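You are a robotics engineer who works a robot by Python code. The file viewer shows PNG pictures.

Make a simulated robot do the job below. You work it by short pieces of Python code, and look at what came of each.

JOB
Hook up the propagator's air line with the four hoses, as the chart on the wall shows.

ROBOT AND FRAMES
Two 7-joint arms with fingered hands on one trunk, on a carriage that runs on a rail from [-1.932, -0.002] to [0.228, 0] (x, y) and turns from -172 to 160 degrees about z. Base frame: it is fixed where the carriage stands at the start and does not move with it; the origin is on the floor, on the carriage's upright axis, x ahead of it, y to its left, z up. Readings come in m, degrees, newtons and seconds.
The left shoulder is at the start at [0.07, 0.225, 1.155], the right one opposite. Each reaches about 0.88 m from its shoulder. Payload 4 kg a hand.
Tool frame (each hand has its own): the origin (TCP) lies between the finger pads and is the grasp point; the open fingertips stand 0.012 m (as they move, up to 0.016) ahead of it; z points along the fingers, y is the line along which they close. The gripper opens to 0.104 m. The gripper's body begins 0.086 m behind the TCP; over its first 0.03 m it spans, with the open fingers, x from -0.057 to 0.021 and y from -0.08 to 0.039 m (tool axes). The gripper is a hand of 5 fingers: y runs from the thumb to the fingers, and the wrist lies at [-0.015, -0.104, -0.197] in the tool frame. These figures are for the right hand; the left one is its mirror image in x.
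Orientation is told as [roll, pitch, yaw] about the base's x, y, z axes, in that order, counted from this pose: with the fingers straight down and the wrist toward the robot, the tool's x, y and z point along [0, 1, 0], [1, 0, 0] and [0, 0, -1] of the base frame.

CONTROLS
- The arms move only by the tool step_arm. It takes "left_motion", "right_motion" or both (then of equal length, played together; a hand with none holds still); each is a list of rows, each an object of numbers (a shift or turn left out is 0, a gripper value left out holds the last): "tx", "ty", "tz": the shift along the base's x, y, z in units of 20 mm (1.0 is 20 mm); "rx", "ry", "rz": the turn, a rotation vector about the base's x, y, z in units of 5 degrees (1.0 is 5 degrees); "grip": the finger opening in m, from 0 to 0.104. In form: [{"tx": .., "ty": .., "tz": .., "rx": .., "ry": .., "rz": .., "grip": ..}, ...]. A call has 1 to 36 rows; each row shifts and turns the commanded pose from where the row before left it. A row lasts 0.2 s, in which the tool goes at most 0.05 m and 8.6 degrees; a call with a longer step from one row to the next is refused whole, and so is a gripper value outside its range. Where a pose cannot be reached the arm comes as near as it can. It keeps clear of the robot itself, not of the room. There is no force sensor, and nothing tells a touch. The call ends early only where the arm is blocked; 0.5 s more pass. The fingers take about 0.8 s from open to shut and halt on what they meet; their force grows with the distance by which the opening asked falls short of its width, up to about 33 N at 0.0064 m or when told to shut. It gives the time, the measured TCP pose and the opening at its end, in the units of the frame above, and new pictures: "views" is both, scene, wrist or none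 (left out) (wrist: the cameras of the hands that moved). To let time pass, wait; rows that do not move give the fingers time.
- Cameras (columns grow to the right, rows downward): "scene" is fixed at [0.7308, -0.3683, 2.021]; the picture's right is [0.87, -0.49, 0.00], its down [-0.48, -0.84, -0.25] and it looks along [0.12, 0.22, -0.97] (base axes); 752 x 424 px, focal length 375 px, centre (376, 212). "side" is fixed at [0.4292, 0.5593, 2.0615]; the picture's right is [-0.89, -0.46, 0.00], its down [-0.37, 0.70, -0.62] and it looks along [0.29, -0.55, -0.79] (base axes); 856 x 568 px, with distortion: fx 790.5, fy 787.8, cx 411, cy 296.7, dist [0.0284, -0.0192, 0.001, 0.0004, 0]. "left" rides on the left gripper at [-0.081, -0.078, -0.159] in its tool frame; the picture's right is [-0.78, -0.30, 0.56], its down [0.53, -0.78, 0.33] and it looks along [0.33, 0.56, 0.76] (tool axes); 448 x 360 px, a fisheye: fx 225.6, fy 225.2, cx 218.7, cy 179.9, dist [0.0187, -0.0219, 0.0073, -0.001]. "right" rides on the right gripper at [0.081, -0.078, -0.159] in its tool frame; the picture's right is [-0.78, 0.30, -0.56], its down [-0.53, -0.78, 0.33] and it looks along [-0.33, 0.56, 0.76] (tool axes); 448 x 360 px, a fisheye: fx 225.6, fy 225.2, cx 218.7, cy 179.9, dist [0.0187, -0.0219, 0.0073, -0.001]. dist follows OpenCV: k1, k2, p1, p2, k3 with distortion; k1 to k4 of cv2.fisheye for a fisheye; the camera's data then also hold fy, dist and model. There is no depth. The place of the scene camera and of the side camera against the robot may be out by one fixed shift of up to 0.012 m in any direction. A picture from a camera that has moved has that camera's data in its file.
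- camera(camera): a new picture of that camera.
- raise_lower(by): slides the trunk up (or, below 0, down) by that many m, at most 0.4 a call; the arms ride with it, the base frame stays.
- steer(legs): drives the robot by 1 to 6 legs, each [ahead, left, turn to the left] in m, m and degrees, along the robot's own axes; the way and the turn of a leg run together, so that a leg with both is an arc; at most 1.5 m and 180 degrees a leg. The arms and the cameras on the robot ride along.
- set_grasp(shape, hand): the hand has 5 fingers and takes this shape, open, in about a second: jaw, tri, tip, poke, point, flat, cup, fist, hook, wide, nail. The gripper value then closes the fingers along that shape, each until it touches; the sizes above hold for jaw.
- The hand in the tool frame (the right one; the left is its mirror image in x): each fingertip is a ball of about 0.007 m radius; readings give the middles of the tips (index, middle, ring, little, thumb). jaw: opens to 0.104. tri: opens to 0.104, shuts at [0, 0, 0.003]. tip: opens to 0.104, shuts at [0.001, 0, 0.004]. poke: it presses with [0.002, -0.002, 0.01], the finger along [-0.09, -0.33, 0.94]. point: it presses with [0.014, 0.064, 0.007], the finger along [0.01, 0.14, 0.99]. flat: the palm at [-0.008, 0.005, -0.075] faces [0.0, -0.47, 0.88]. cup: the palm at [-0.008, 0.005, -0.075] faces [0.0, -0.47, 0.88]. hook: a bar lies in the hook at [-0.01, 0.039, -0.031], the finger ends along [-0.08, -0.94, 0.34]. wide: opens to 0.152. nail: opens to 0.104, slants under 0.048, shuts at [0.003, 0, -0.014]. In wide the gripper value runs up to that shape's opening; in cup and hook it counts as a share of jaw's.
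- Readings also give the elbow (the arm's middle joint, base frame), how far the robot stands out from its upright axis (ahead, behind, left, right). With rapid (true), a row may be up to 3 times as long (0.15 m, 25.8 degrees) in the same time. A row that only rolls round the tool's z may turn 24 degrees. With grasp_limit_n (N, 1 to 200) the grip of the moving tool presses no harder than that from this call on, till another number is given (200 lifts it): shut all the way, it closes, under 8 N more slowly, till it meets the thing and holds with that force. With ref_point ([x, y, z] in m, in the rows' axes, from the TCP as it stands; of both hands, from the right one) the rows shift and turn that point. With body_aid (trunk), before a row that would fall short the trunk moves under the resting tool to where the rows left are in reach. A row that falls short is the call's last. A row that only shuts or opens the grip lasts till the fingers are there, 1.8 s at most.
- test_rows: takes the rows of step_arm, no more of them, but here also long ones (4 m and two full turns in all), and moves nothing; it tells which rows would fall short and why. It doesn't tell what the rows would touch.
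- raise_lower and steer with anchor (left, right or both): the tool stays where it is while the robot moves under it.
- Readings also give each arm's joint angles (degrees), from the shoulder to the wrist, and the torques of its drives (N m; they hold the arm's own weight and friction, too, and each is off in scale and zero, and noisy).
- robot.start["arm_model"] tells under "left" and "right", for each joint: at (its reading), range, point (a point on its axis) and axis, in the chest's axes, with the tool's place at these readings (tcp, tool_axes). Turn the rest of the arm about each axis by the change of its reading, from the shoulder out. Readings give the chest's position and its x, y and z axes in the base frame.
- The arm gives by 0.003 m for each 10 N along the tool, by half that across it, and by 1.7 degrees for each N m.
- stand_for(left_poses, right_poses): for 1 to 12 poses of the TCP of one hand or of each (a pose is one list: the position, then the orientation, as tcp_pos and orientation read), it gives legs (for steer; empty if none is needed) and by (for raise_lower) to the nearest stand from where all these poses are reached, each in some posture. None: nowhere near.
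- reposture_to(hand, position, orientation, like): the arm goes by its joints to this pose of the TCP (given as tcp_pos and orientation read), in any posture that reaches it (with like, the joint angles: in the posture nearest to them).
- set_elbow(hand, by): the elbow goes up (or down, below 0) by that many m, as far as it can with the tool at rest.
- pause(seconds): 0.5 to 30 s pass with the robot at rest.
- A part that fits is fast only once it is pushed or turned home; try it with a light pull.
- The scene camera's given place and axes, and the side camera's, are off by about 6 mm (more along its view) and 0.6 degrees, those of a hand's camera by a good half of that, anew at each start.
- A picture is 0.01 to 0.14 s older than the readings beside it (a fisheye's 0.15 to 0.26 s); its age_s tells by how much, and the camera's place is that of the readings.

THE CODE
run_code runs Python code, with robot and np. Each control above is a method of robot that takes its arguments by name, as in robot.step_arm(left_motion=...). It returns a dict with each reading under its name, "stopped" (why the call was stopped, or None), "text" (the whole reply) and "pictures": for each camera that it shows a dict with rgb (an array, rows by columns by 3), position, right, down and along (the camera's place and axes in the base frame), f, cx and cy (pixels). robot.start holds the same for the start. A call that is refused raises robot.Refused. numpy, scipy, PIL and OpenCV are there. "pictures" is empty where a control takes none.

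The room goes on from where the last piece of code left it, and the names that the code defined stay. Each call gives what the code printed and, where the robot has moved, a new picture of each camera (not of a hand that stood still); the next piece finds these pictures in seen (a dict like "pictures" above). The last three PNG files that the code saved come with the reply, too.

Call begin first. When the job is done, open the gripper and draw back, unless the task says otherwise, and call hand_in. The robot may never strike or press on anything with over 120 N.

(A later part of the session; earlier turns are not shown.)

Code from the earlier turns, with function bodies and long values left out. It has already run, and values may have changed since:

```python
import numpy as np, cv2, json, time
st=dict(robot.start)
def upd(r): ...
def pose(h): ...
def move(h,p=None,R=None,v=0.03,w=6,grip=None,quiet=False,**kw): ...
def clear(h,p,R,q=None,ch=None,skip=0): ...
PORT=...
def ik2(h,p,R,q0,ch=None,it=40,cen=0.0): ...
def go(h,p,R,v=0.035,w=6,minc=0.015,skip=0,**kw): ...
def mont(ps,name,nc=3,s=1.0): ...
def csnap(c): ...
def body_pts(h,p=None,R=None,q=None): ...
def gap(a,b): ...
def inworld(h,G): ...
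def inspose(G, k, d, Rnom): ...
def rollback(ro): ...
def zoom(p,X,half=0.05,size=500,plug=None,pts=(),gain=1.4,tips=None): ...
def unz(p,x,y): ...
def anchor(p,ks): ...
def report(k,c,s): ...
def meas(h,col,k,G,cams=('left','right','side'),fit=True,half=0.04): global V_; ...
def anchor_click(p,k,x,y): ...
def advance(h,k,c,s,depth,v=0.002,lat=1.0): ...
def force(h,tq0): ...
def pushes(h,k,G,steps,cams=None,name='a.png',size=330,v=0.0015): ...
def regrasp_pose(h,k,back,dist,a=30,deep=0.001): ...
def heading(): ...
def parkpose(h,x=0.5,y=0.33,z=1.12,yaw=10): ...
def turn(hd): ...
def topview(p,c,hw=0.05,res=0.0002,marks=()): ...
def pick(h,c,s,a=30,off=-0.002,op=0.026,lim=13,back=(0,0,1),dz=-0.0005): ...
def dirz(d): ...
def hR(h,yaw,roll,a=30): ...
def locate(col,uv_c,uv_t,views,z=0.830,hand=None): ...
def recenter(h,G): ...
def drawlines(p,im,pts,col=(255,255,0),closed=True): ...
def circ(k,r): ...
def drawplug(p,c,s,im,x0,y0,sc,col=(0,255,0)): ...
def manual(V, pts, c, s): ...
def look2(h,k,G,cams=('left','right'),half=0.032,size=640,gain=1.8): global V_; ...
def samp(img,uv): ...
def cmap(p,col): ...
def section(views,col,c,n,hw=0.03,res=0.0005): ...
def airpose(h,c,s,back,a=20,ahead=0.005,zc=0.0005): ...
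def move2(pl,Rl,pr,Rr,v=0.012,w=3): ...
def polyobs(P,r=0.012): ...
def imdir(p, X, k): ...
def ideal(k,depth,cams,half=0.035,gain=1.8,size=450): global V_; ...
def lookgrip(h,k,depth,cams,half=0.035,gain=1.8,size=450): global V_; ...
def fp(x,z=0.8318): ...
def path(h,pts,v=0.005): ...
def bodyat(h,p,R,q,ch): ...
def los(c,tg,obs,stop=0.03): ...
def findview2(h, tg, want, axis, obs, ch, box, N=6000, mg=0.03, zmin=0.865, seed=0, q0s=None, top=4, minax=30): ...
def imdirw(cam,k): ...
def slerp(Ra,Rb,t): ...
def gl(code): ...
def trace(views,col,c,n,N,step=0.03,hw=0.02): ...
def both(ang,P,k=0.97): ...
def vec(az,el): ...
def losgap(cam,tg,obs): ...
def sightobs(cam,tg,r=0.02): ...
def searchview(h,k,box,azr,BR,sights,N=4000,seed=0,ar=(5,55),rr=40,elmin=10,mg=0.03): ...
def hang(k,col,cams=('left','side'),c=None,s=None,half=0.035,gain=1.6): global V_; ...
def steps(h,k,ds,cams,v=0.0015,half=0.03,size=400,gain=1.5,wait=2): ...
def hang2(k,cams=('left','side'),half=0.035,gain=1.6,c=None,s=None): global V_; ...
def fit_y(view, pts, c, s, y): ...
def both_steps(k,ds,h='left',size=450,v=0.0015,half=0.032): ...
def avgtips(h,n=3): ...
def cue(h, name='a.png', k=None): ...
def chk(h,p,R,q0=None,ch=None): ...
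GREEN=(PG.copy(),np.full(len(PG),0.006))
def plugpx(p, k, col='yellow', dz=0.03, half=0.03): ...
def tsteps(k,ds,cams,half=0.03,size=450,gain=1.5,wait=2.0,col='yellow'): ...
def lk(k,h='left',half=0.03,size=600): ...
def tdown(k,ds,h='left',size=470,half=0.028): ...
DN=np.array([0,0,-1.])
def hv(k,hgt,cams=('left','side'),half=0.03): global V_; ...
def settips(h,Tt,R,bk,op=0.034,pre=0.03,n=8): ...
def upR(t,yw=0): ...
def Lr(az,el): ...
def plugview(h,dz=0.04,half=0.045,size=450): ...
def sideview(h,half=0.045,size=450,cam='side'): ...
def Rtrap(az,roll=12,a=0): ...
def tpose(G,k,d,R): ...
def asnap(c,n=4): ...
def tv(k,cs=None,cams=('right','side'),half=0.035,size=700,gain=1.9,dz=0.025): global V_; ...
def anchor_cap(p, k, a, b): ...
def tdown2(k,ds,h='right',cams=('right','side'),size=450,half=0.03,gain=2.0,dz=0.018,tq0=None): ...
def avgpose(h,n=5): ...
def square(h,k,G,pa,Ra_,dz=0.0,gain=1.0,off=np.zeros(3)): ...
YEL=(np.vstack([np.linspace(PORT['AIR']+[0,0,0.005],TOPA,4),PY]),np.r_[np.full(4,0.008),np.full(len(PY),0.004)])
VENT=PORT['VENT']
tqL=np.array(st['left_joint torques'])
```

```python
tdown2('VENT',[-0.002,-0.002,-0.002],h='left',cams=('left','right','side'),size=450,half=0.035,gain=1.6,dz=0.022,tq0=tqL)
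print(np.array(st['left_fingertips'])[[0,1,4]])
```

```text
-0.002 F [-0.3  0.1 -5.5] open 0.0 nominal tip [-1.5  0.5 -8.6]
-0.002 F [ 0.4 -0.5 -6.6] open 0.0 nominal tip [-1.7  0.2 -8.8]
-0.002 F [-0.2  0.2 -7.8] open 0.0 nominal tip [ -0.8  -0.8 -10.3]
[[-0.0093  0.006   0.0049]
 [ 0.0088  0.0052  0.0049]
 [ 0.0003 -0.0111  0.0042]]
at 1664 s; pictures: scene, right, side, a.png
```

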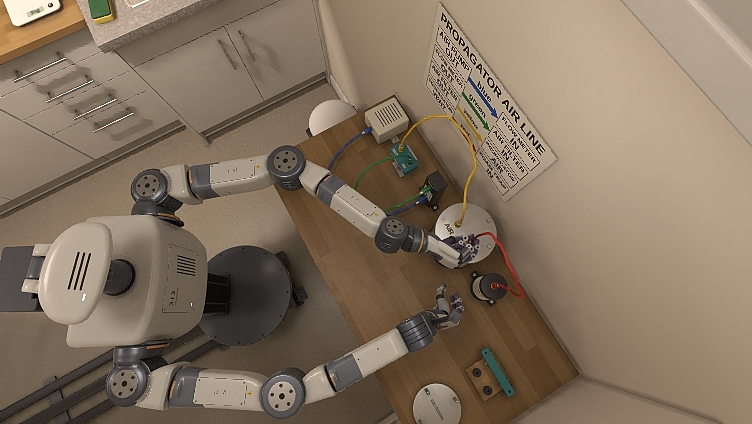

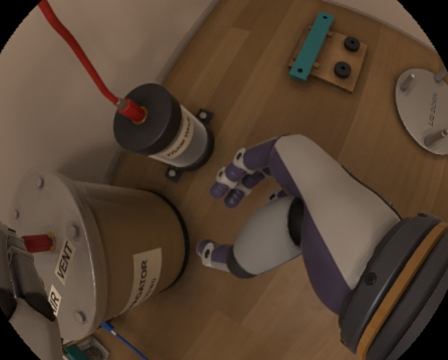

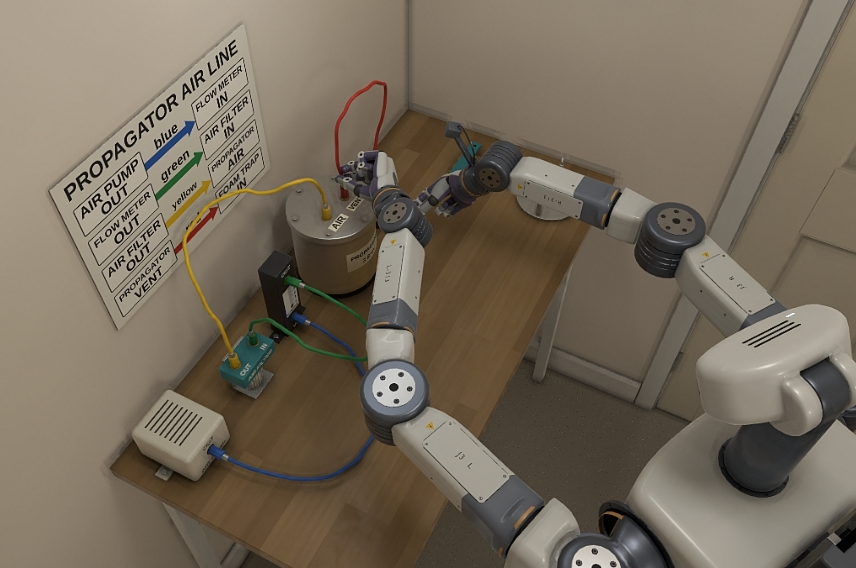

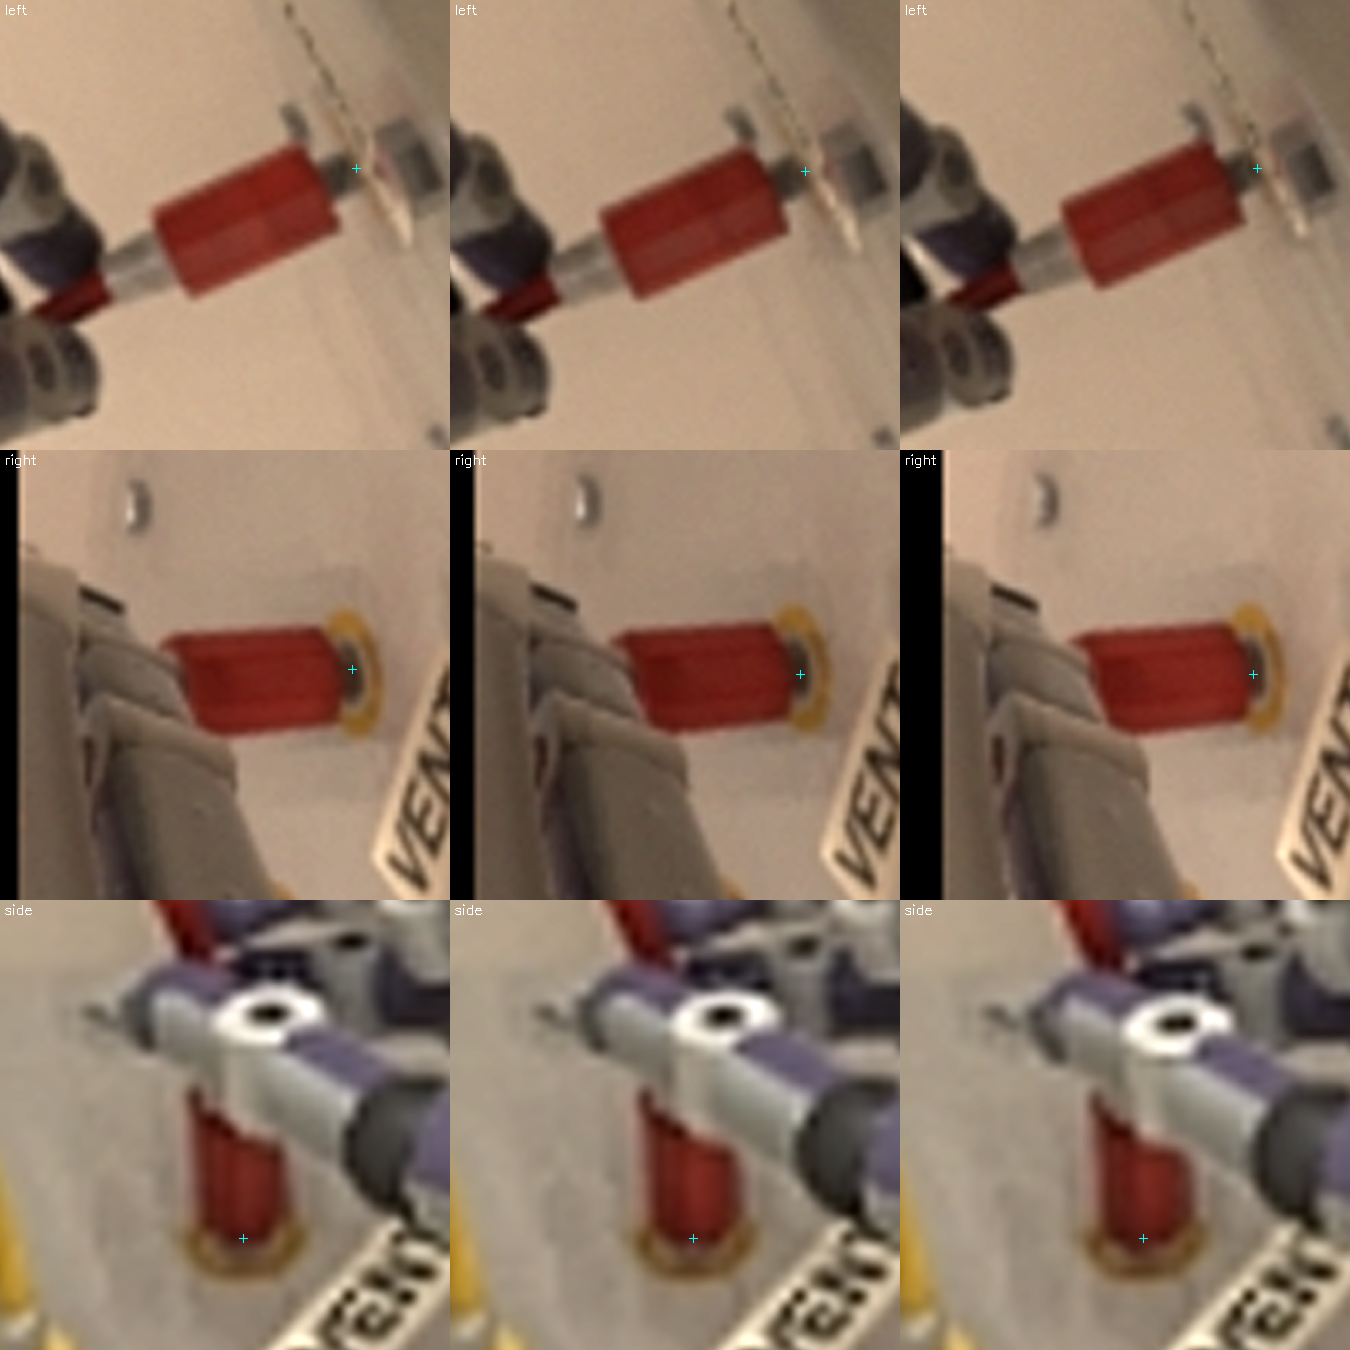

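```python
tdown2('VENT',[-0.002,-0.002,-0.002],h='left',cams=('left','right','side'),size=450,half=0.035,gain=1.6,dz=0.022,tq0=tqL)
print(np.array(st['left_fingertips'])[[0,1,4]]); print(clear('right',*pose('right')), clear('left',*pose('left'),skip=2))
```

```text
-0.002 F [-0.4  0.6 -9. ] open 0.0 nominal tip [ -1.4  -0.4 -11. ]
-0.002 F [ -0.    0.3 -10.5] open 0.0 nominal tip [ -1.    0.1 -11.8]
-0.002 F [  0.3   0.1 -12. ] open 0.0 nominal tip [ -1.7  -1.3 -12.4]
[[-0.0093  0.006   0.0049]
 [ 0.0084  0.0067  0.005 ]
 [ 0.0003 -0.0111  0.0042]]
(0.066, 'prop', 1) (0.042, 'prop', 15)
at 1668 s; pictures: scene, right, side, a.png
```

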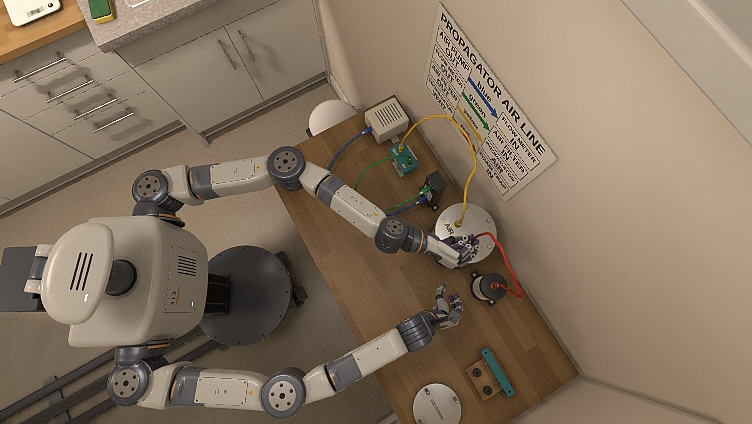

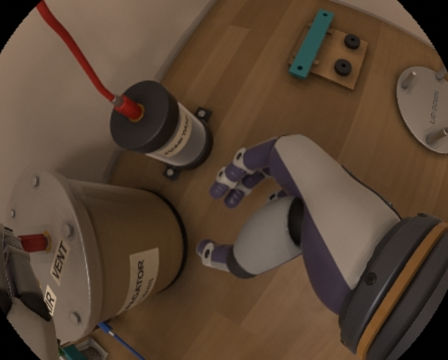

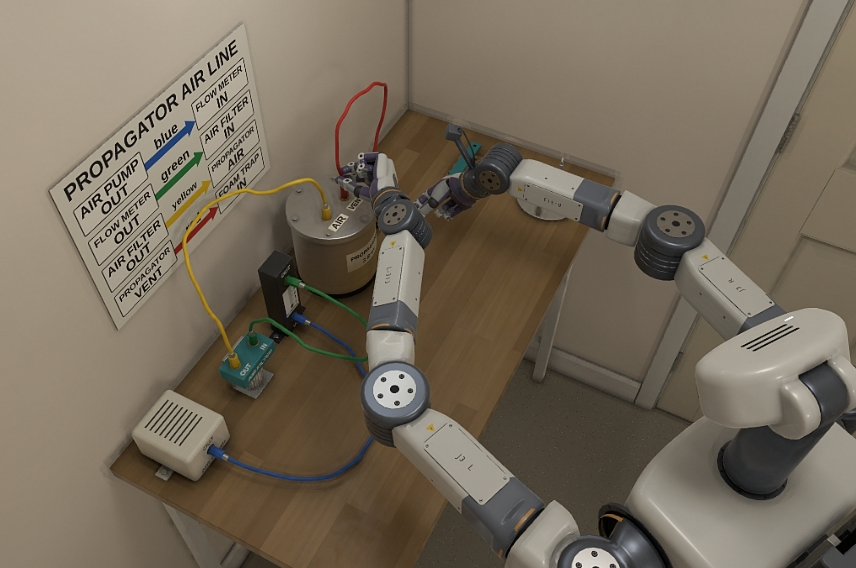

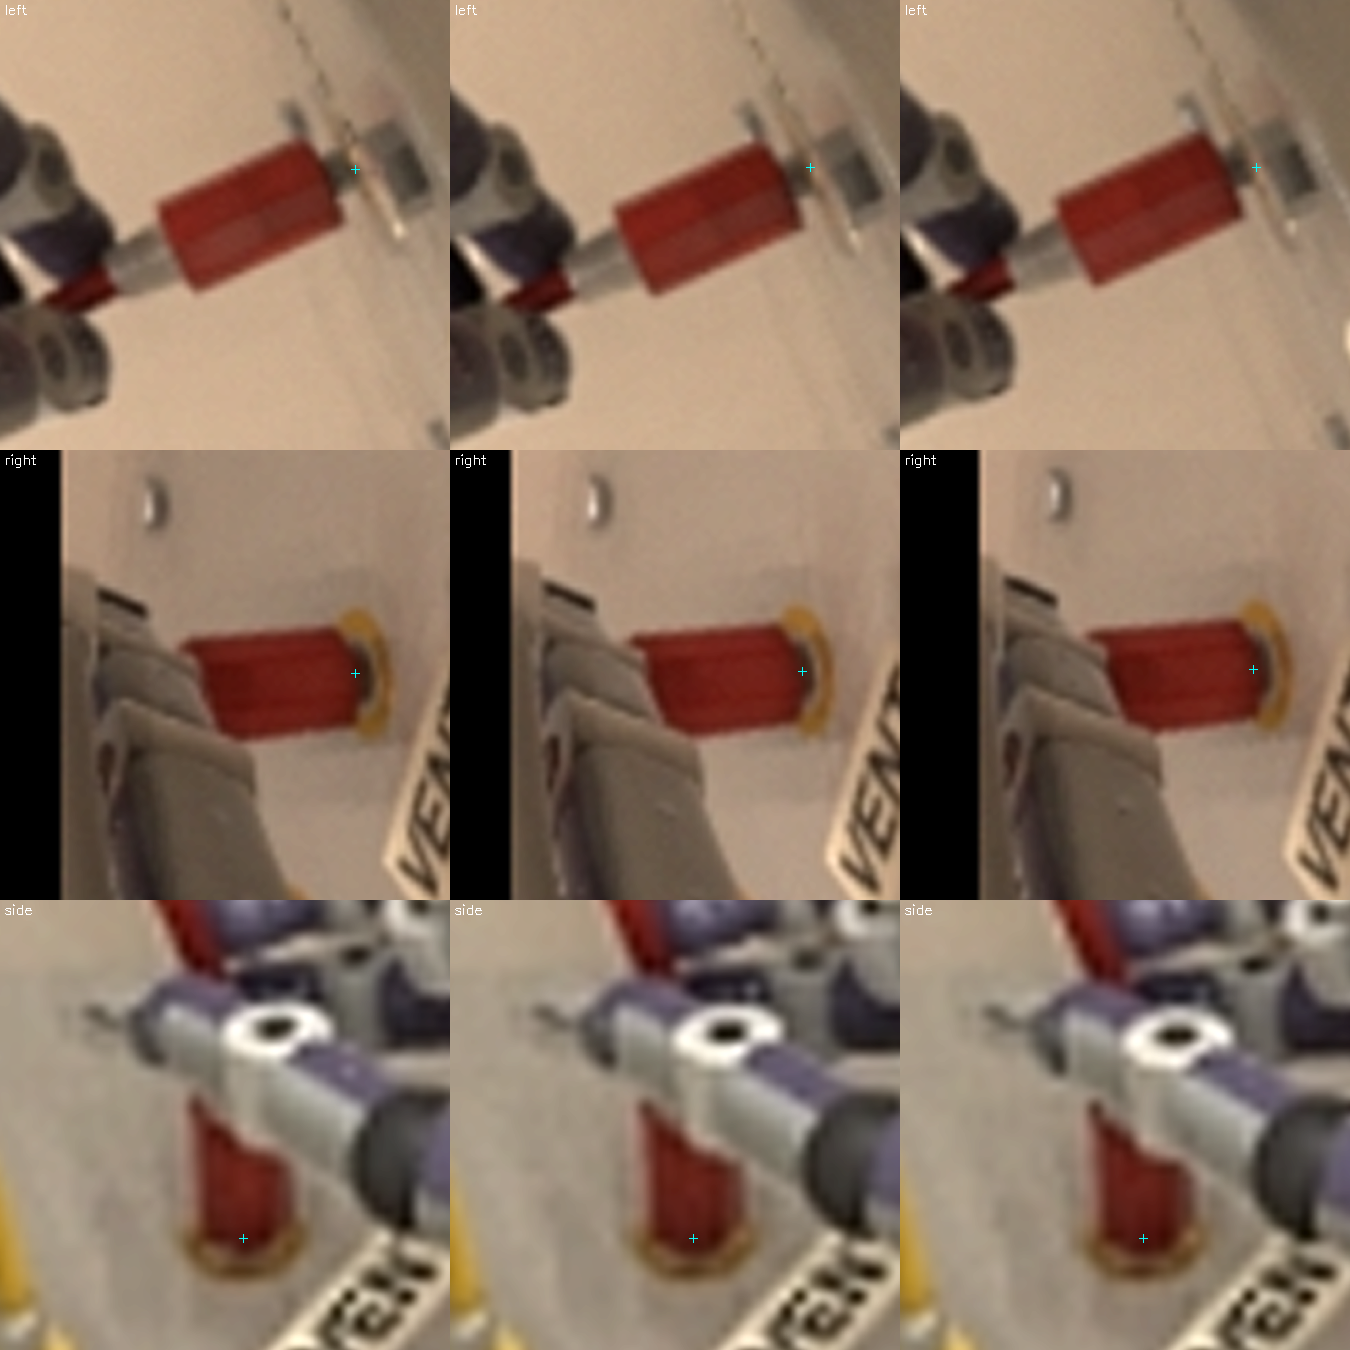

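```python
tdown2('VENT',[-0.0015,-0.0015],h='left',cams=('left','right','side'),size=450,half=0.035,gain=1.6,dz=0.022,tq0=tqL)
print(np.array(st['left_fingertips'])[[0,1,4]])
```

```text
-0.0015 F [ -0.4   0.5 -13.1] open 0.0 nominal tip [ -0.5  -1.4 -13. ]
-0.0015 F [ -0.4   0.1 -11. ] open 0.0 nominal tip [ -1.3  -0.7 -17. ]
[[-0.0089  0.0072  0.0055]
 [ 0.0084  0.0067  0.005 ]
 [ 0.0003 -0.0103  0.0042]]
at 1671 s; pictures: scene, right, left, side, a.png
```

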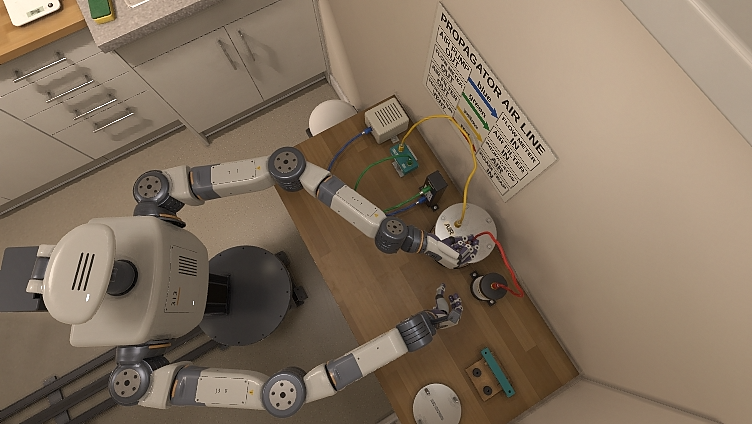

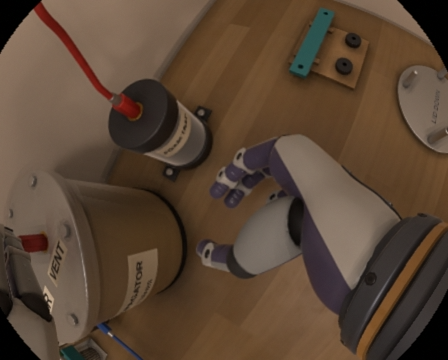

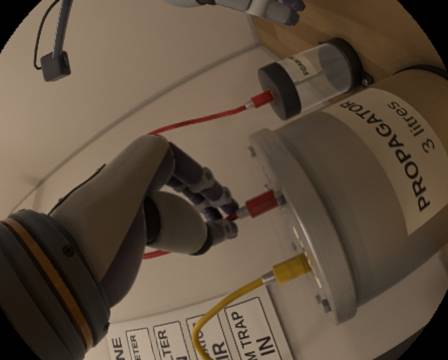

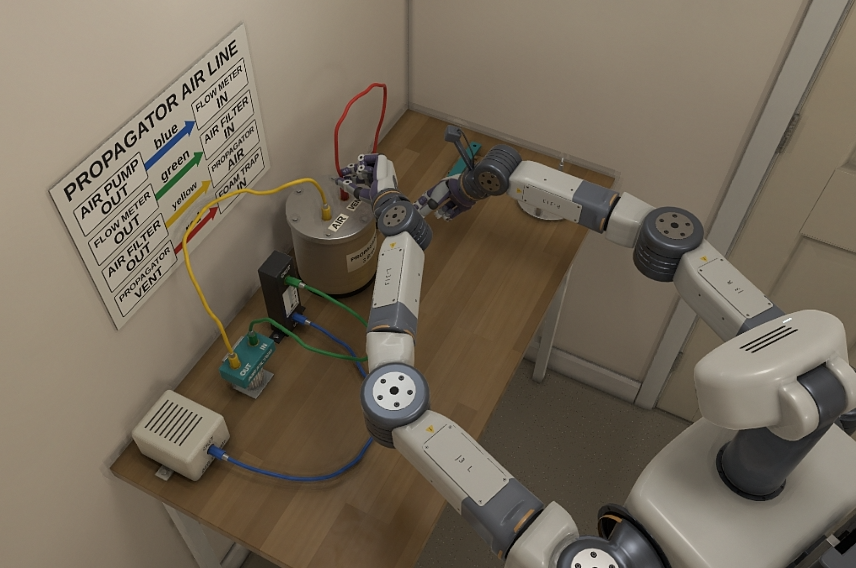

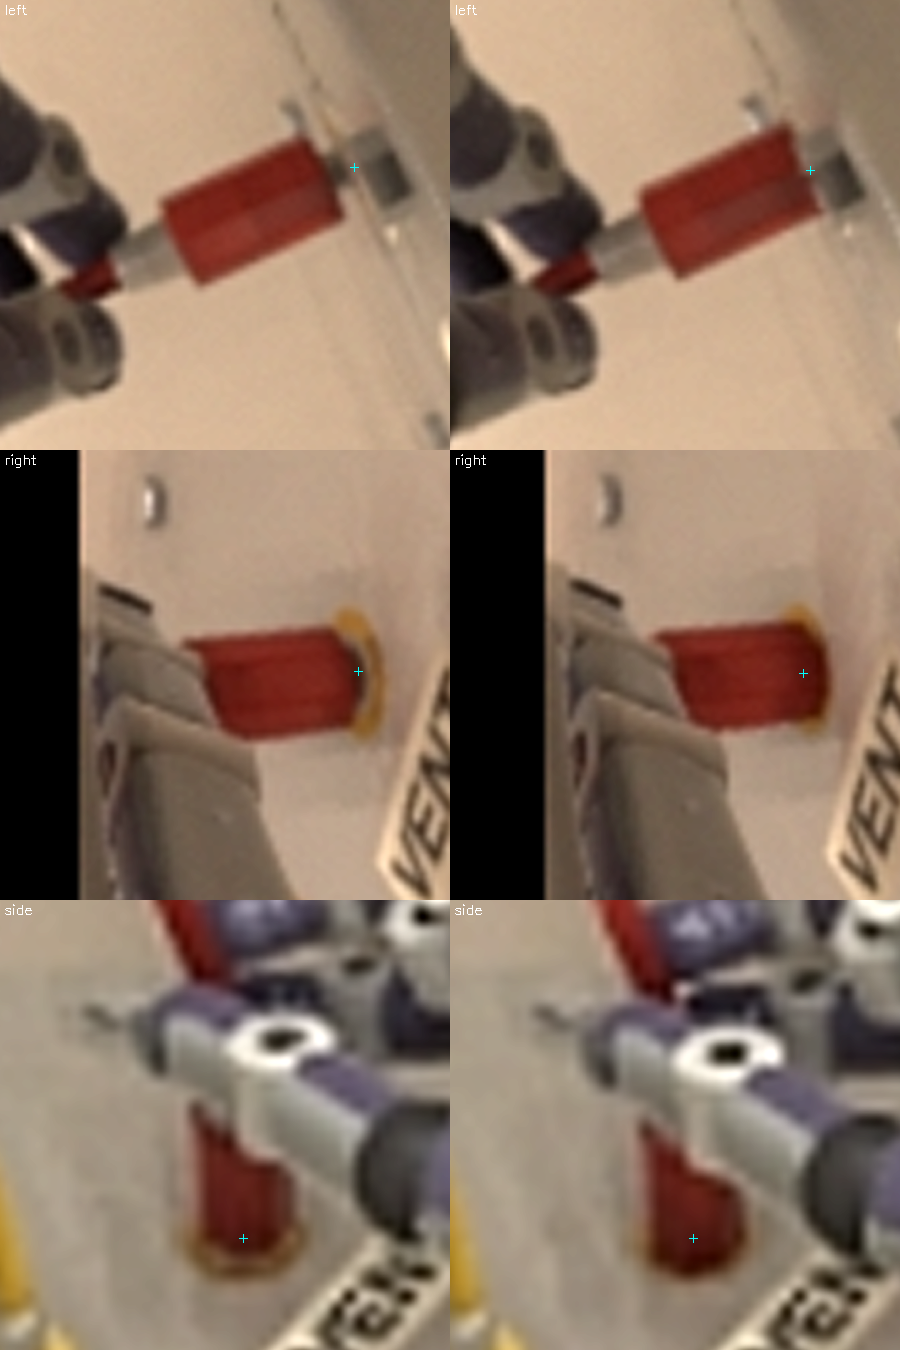

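```python
tdown2('VENT',[0.007,0.006,0.004,0.003],h='left',cams=('left','right'),size=450,half=0.035,gain=1.6,dz=0.022,tq0=tqL)
```

```text
0.007 F [-0.4 -0.1 -4.8] open 0.0 nominal tip [  0.4   0.  -15.2]
0.006 F [ 0.6 -0.7  1.5] open 0.0 nominal tip [ -0.8  -0.6 -11.9]
0.004 F [ 1.1 -0.6  6.5] open 0.0 nominal tip [ 0.1 -0.1 -8.6]
0.003 F [ 0.7 -0.9  9.5] open 0.0 nominal tip [ 1.3 -0.6 -6.5]
at 1677 s; pictures: scene, right, left, side, a.png
```

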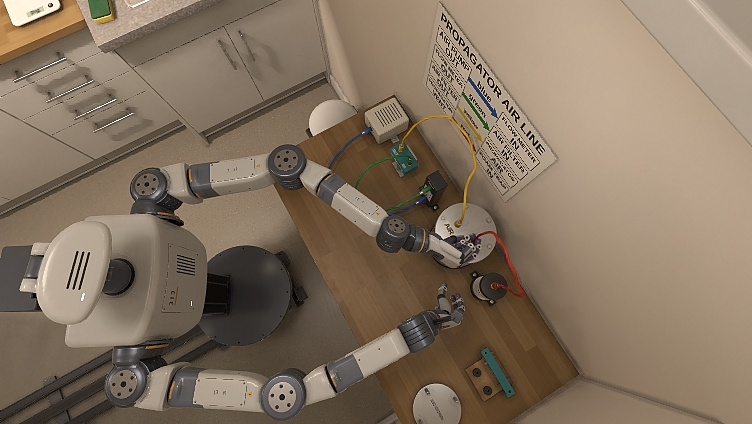

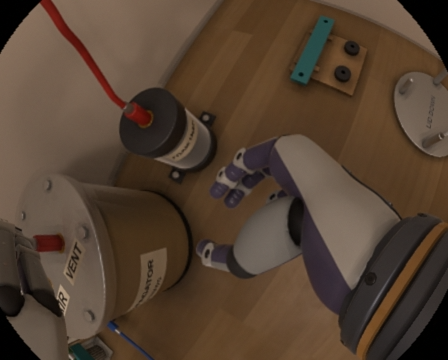

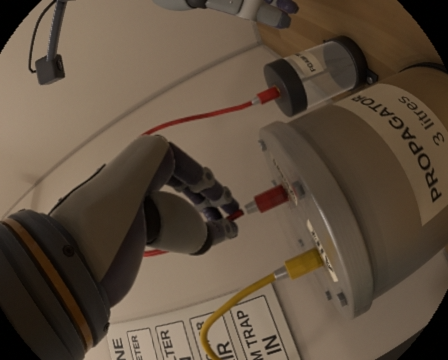

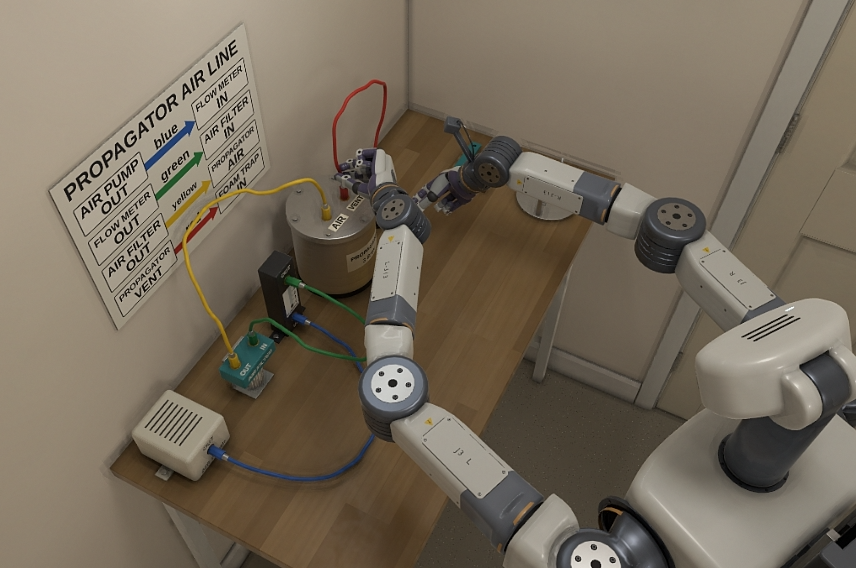

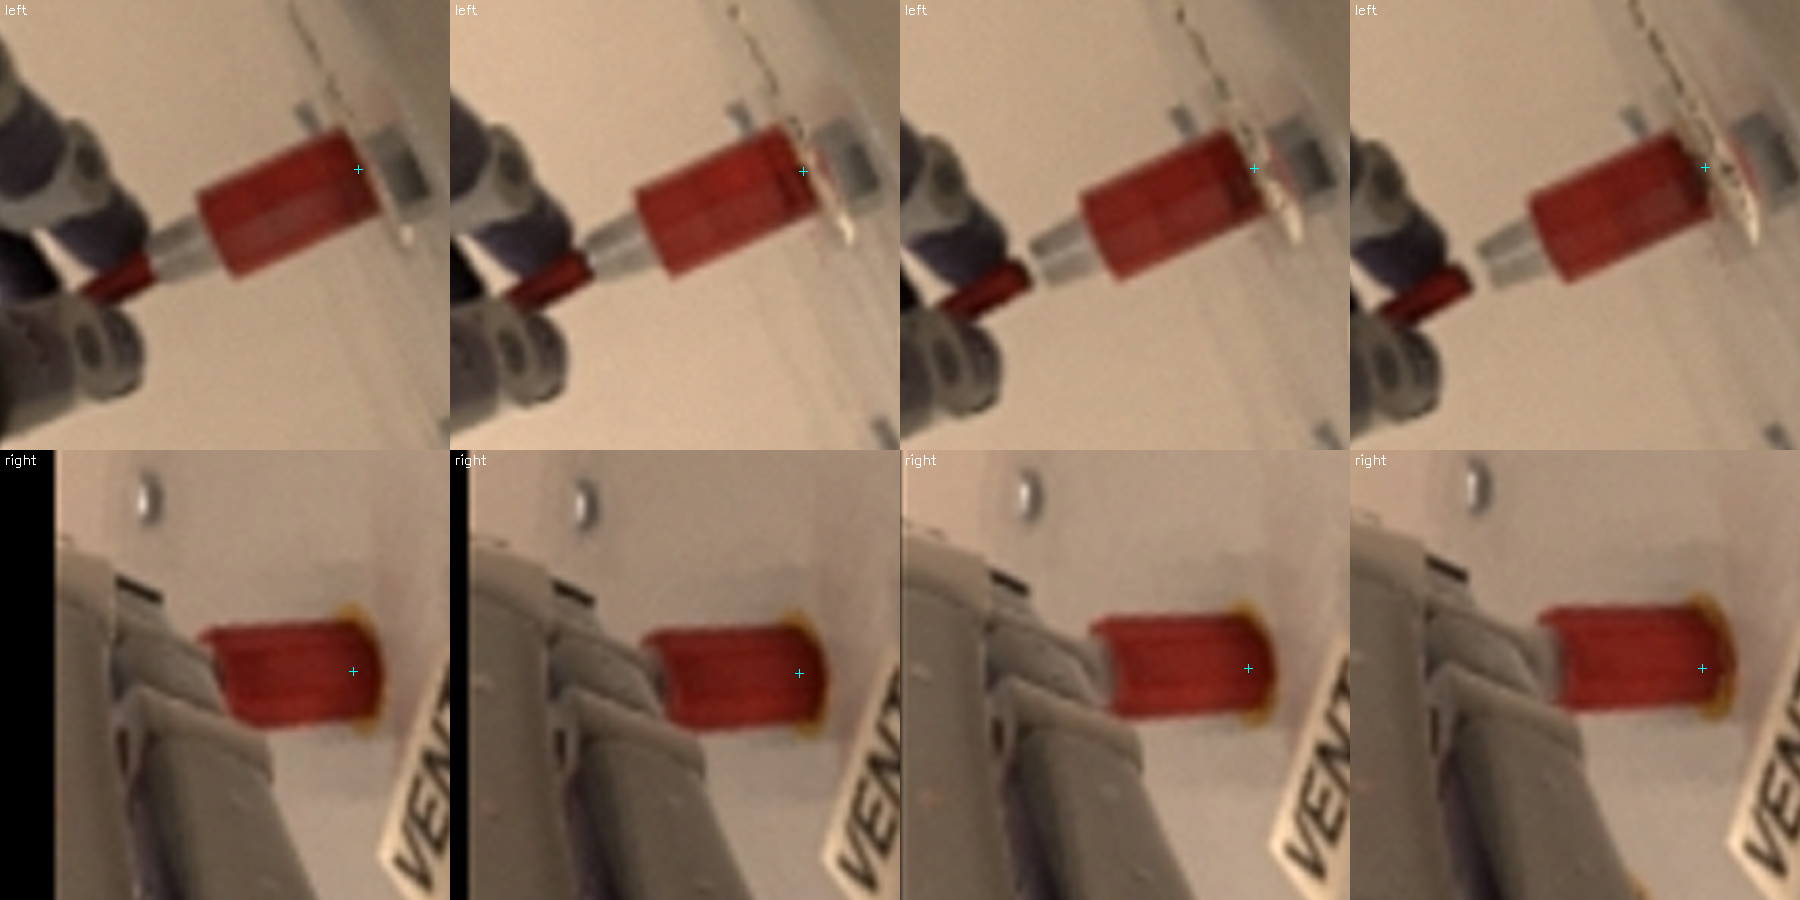

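```python
tdown2('VENT',[-0.008,-0.007,-0.004,0.007],h='left',cams=('left','right'),size=450,half=0.035,gain=1.6,dz=0.022,tq0=tqL)
```

```text
-0.008 F [-1.6  1.3 -2.1] open 0.0 nominal tip [  0.3  -0.1 -11.2]
-0.007 F [-1.5  0.8 -8.5] open 0.0 nominal tip [ -1.7   0.2 -13.4]
-0.004 F [  0.1  -0.5 -11.5] open 0.0 nominal tip [ -1.7  -0.1 -14.6]
0.007 F [ 0.1 -0.9 -4.8] open 0.0 nominal tip [ -1.6  -0.  -13. ]
at 1683 s; pictures: scene, right, left, side, a.png
```

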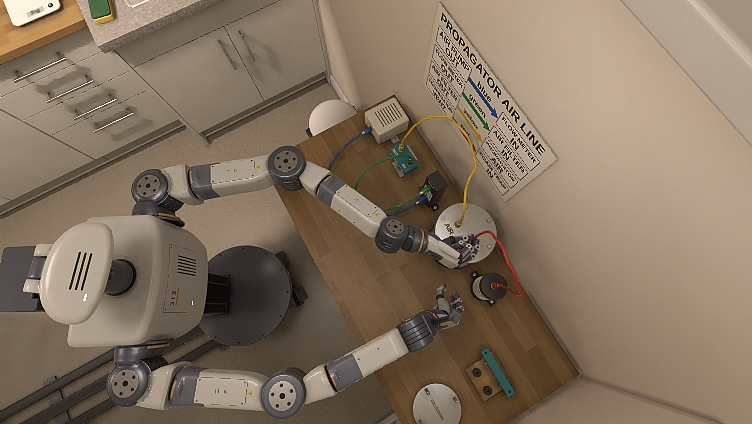

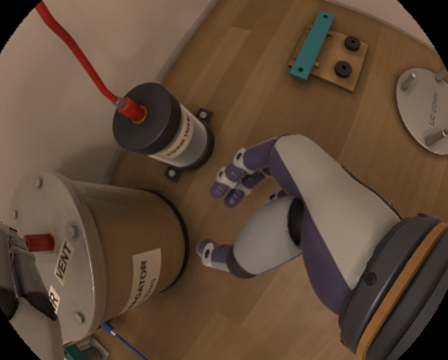

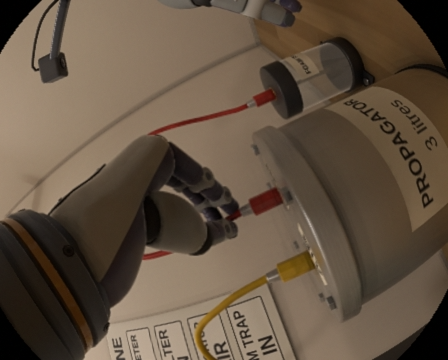

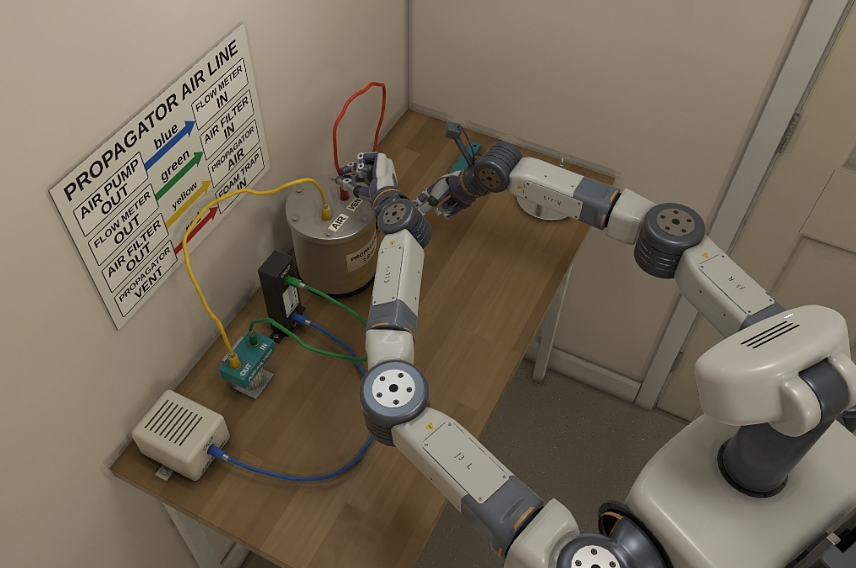

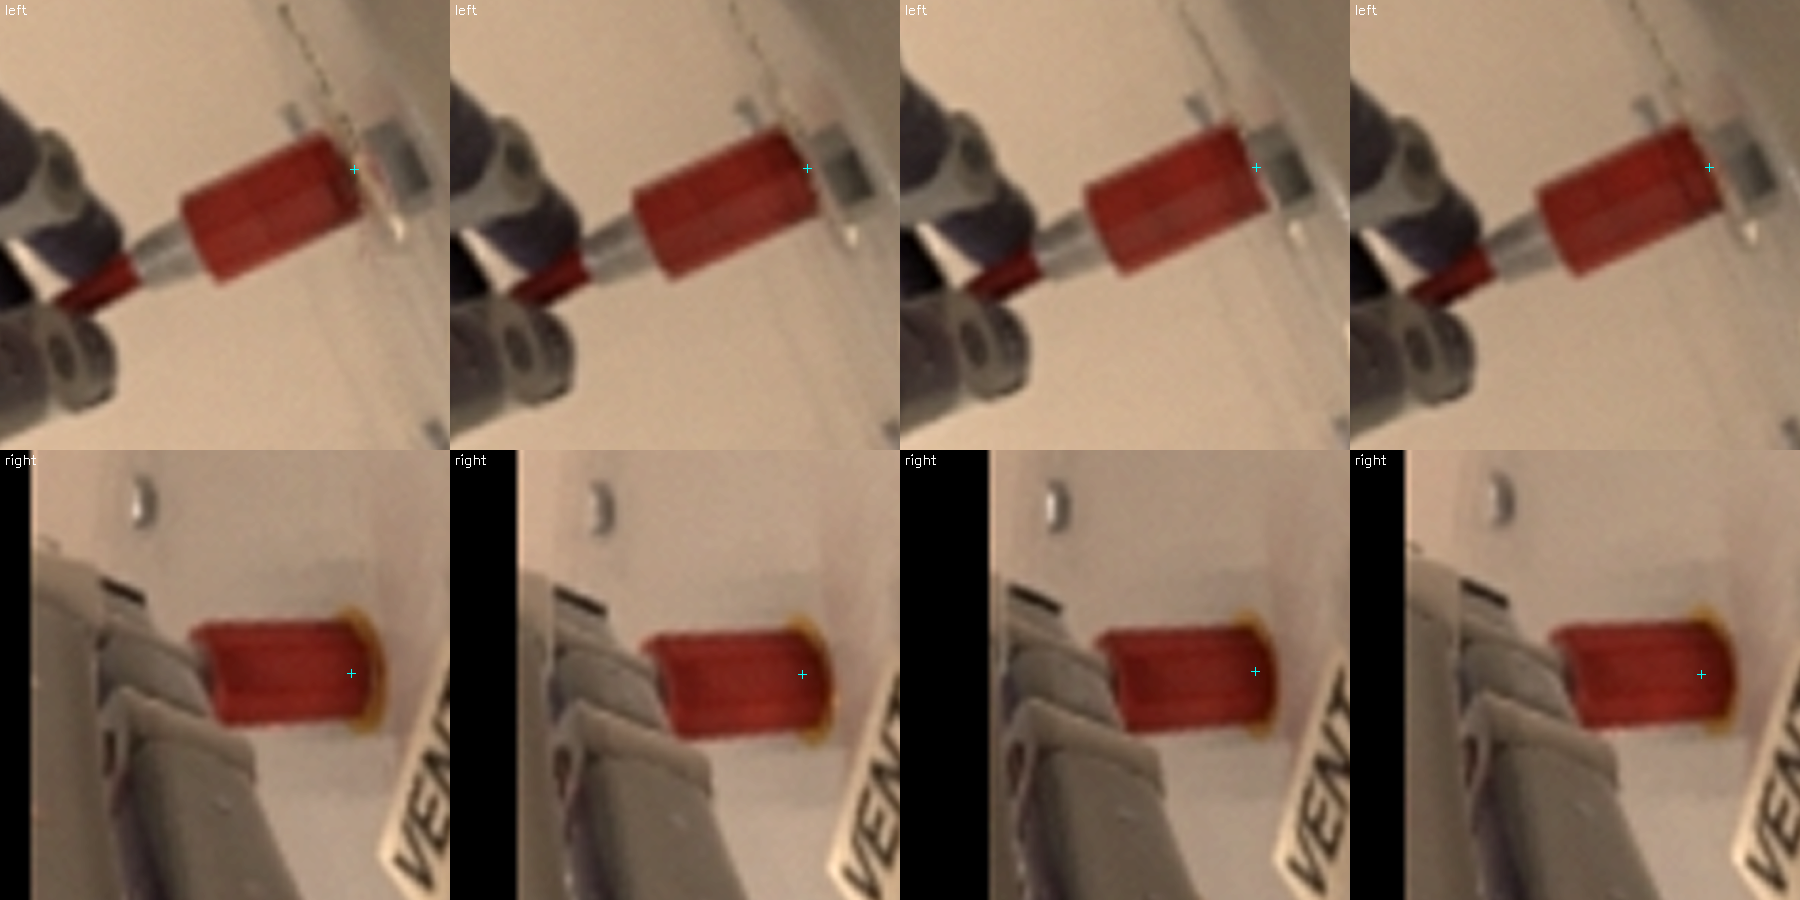

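```python
upd(robot.raise_lower(by=0.003)); upd(robot.pause(seconds=0.5)); print(force('left',tqL))
upd(robot.step_arm(left_motion=[{'grip':0.004},{},{'grip':0.009},{},{'grip':0.014},{},{'grip':0.02},{},{'grip':0.026},{},{}]))
upd(robot.pause(seconds=2)); print(force('left',tqL))
V_=[csnap(c) for c in ('left','right','side','scene')]
mont([zoom(p,VENT+[0,0,0.05],0.1,450,None,[VENT],gain=1.5) for p in V_],'a.png',4)
```

```text
[ 0.6874 -1.2923 -2.1005]
[ 0.2279 -0.0228 -0.2771]
at 1689 s; pictures: scene, left, side, a.png
```

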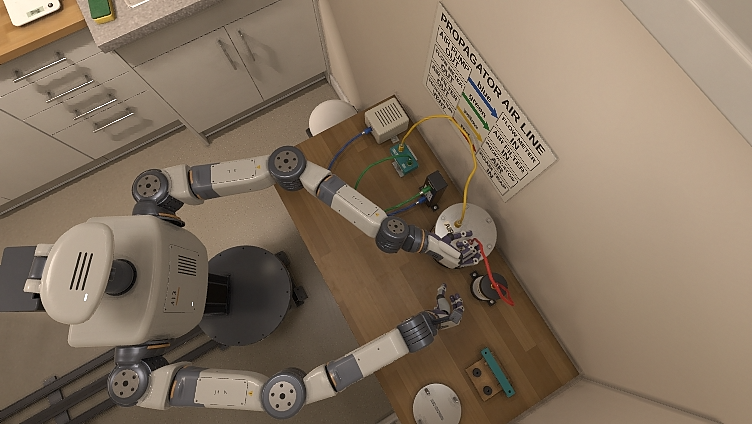

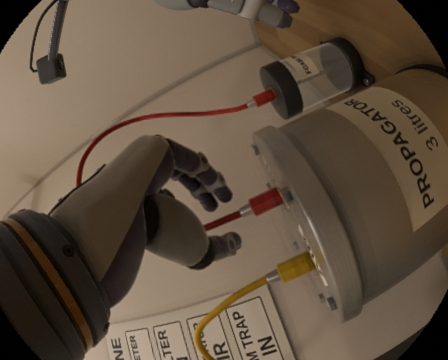

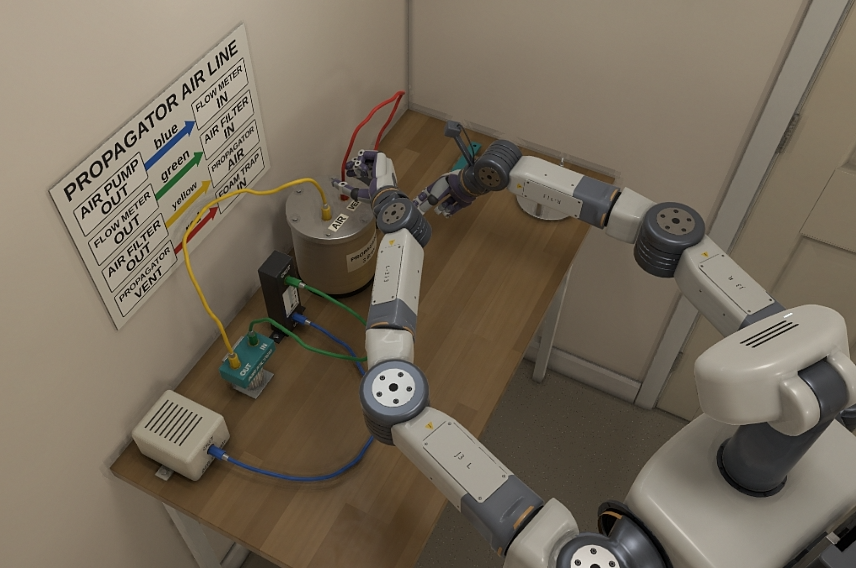

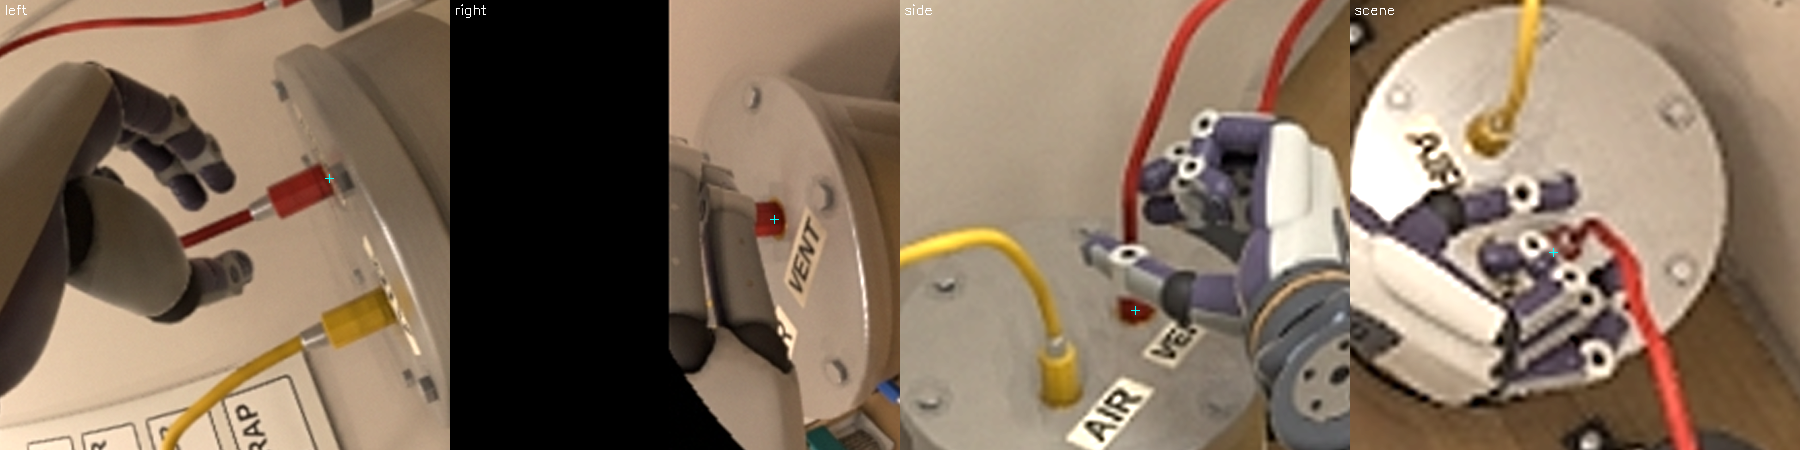

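```python
pL,RL=pose('left')
move('left',pL-RL[:,2]*0.04,RL,v=0.008); print(force('left',tqL))
pL2=pL-RL[:,2]*0.13+[0,0.01,0.02]
q,e=ik2('left',pL2,RL,st['left_joint angles'],cen=0.3); B=body_pts('left',pL2,RL,q); print(gap(B,GREEN),gap(B,YEL),gap(B,body_pts('right')))
go('left',pL2,RL,v=0.02)
upd(robot.pause(seconds=2))
V_=[asnap(c) for c in ('left','right','side')]
mont([zoom(p,PORT[k]+[0,0,0.02],0.035,450,(PORT[k]+[0,0,0.013],DN) if 0 else None,[],gain=1.6) for k in ('VENT','AIR','trap') for p in V_],'a.png',3)
```

```text
left [ 0.9931 -0.3439  1.0631] [75.8, 0.2, -92.1] open 0.0236 q [90.0, 14.7, -83.7, 63.9, 22.3, -40.2, -14.7] elb [0.7168, 0.0728, 1.0942] chest [0.2233, 0.0002, 1.0937]
   err mm [-2.  -1.7  0.3] deg [0. 0. 0.]
[-0.4236  0.3754  0.2495]
0.12198131746942945 0.12665570877691468 0.040703736049184744
left [ 0.9089 -0.3278  1.1064] [75.8, 0.2, -92.1] open 0.0236 q [93.5, 19.2, -82.2, 84.5, 22.5, -56.8, -10.6] elb [0.7224, 0.0992, 1.115] chest [0.2235, 0.0002, 1.094]
   err mm [0.9 1.3 1.5] deg [0. 0. 0.]
at 1694 s; pictures: scene, left, side, a.png
```

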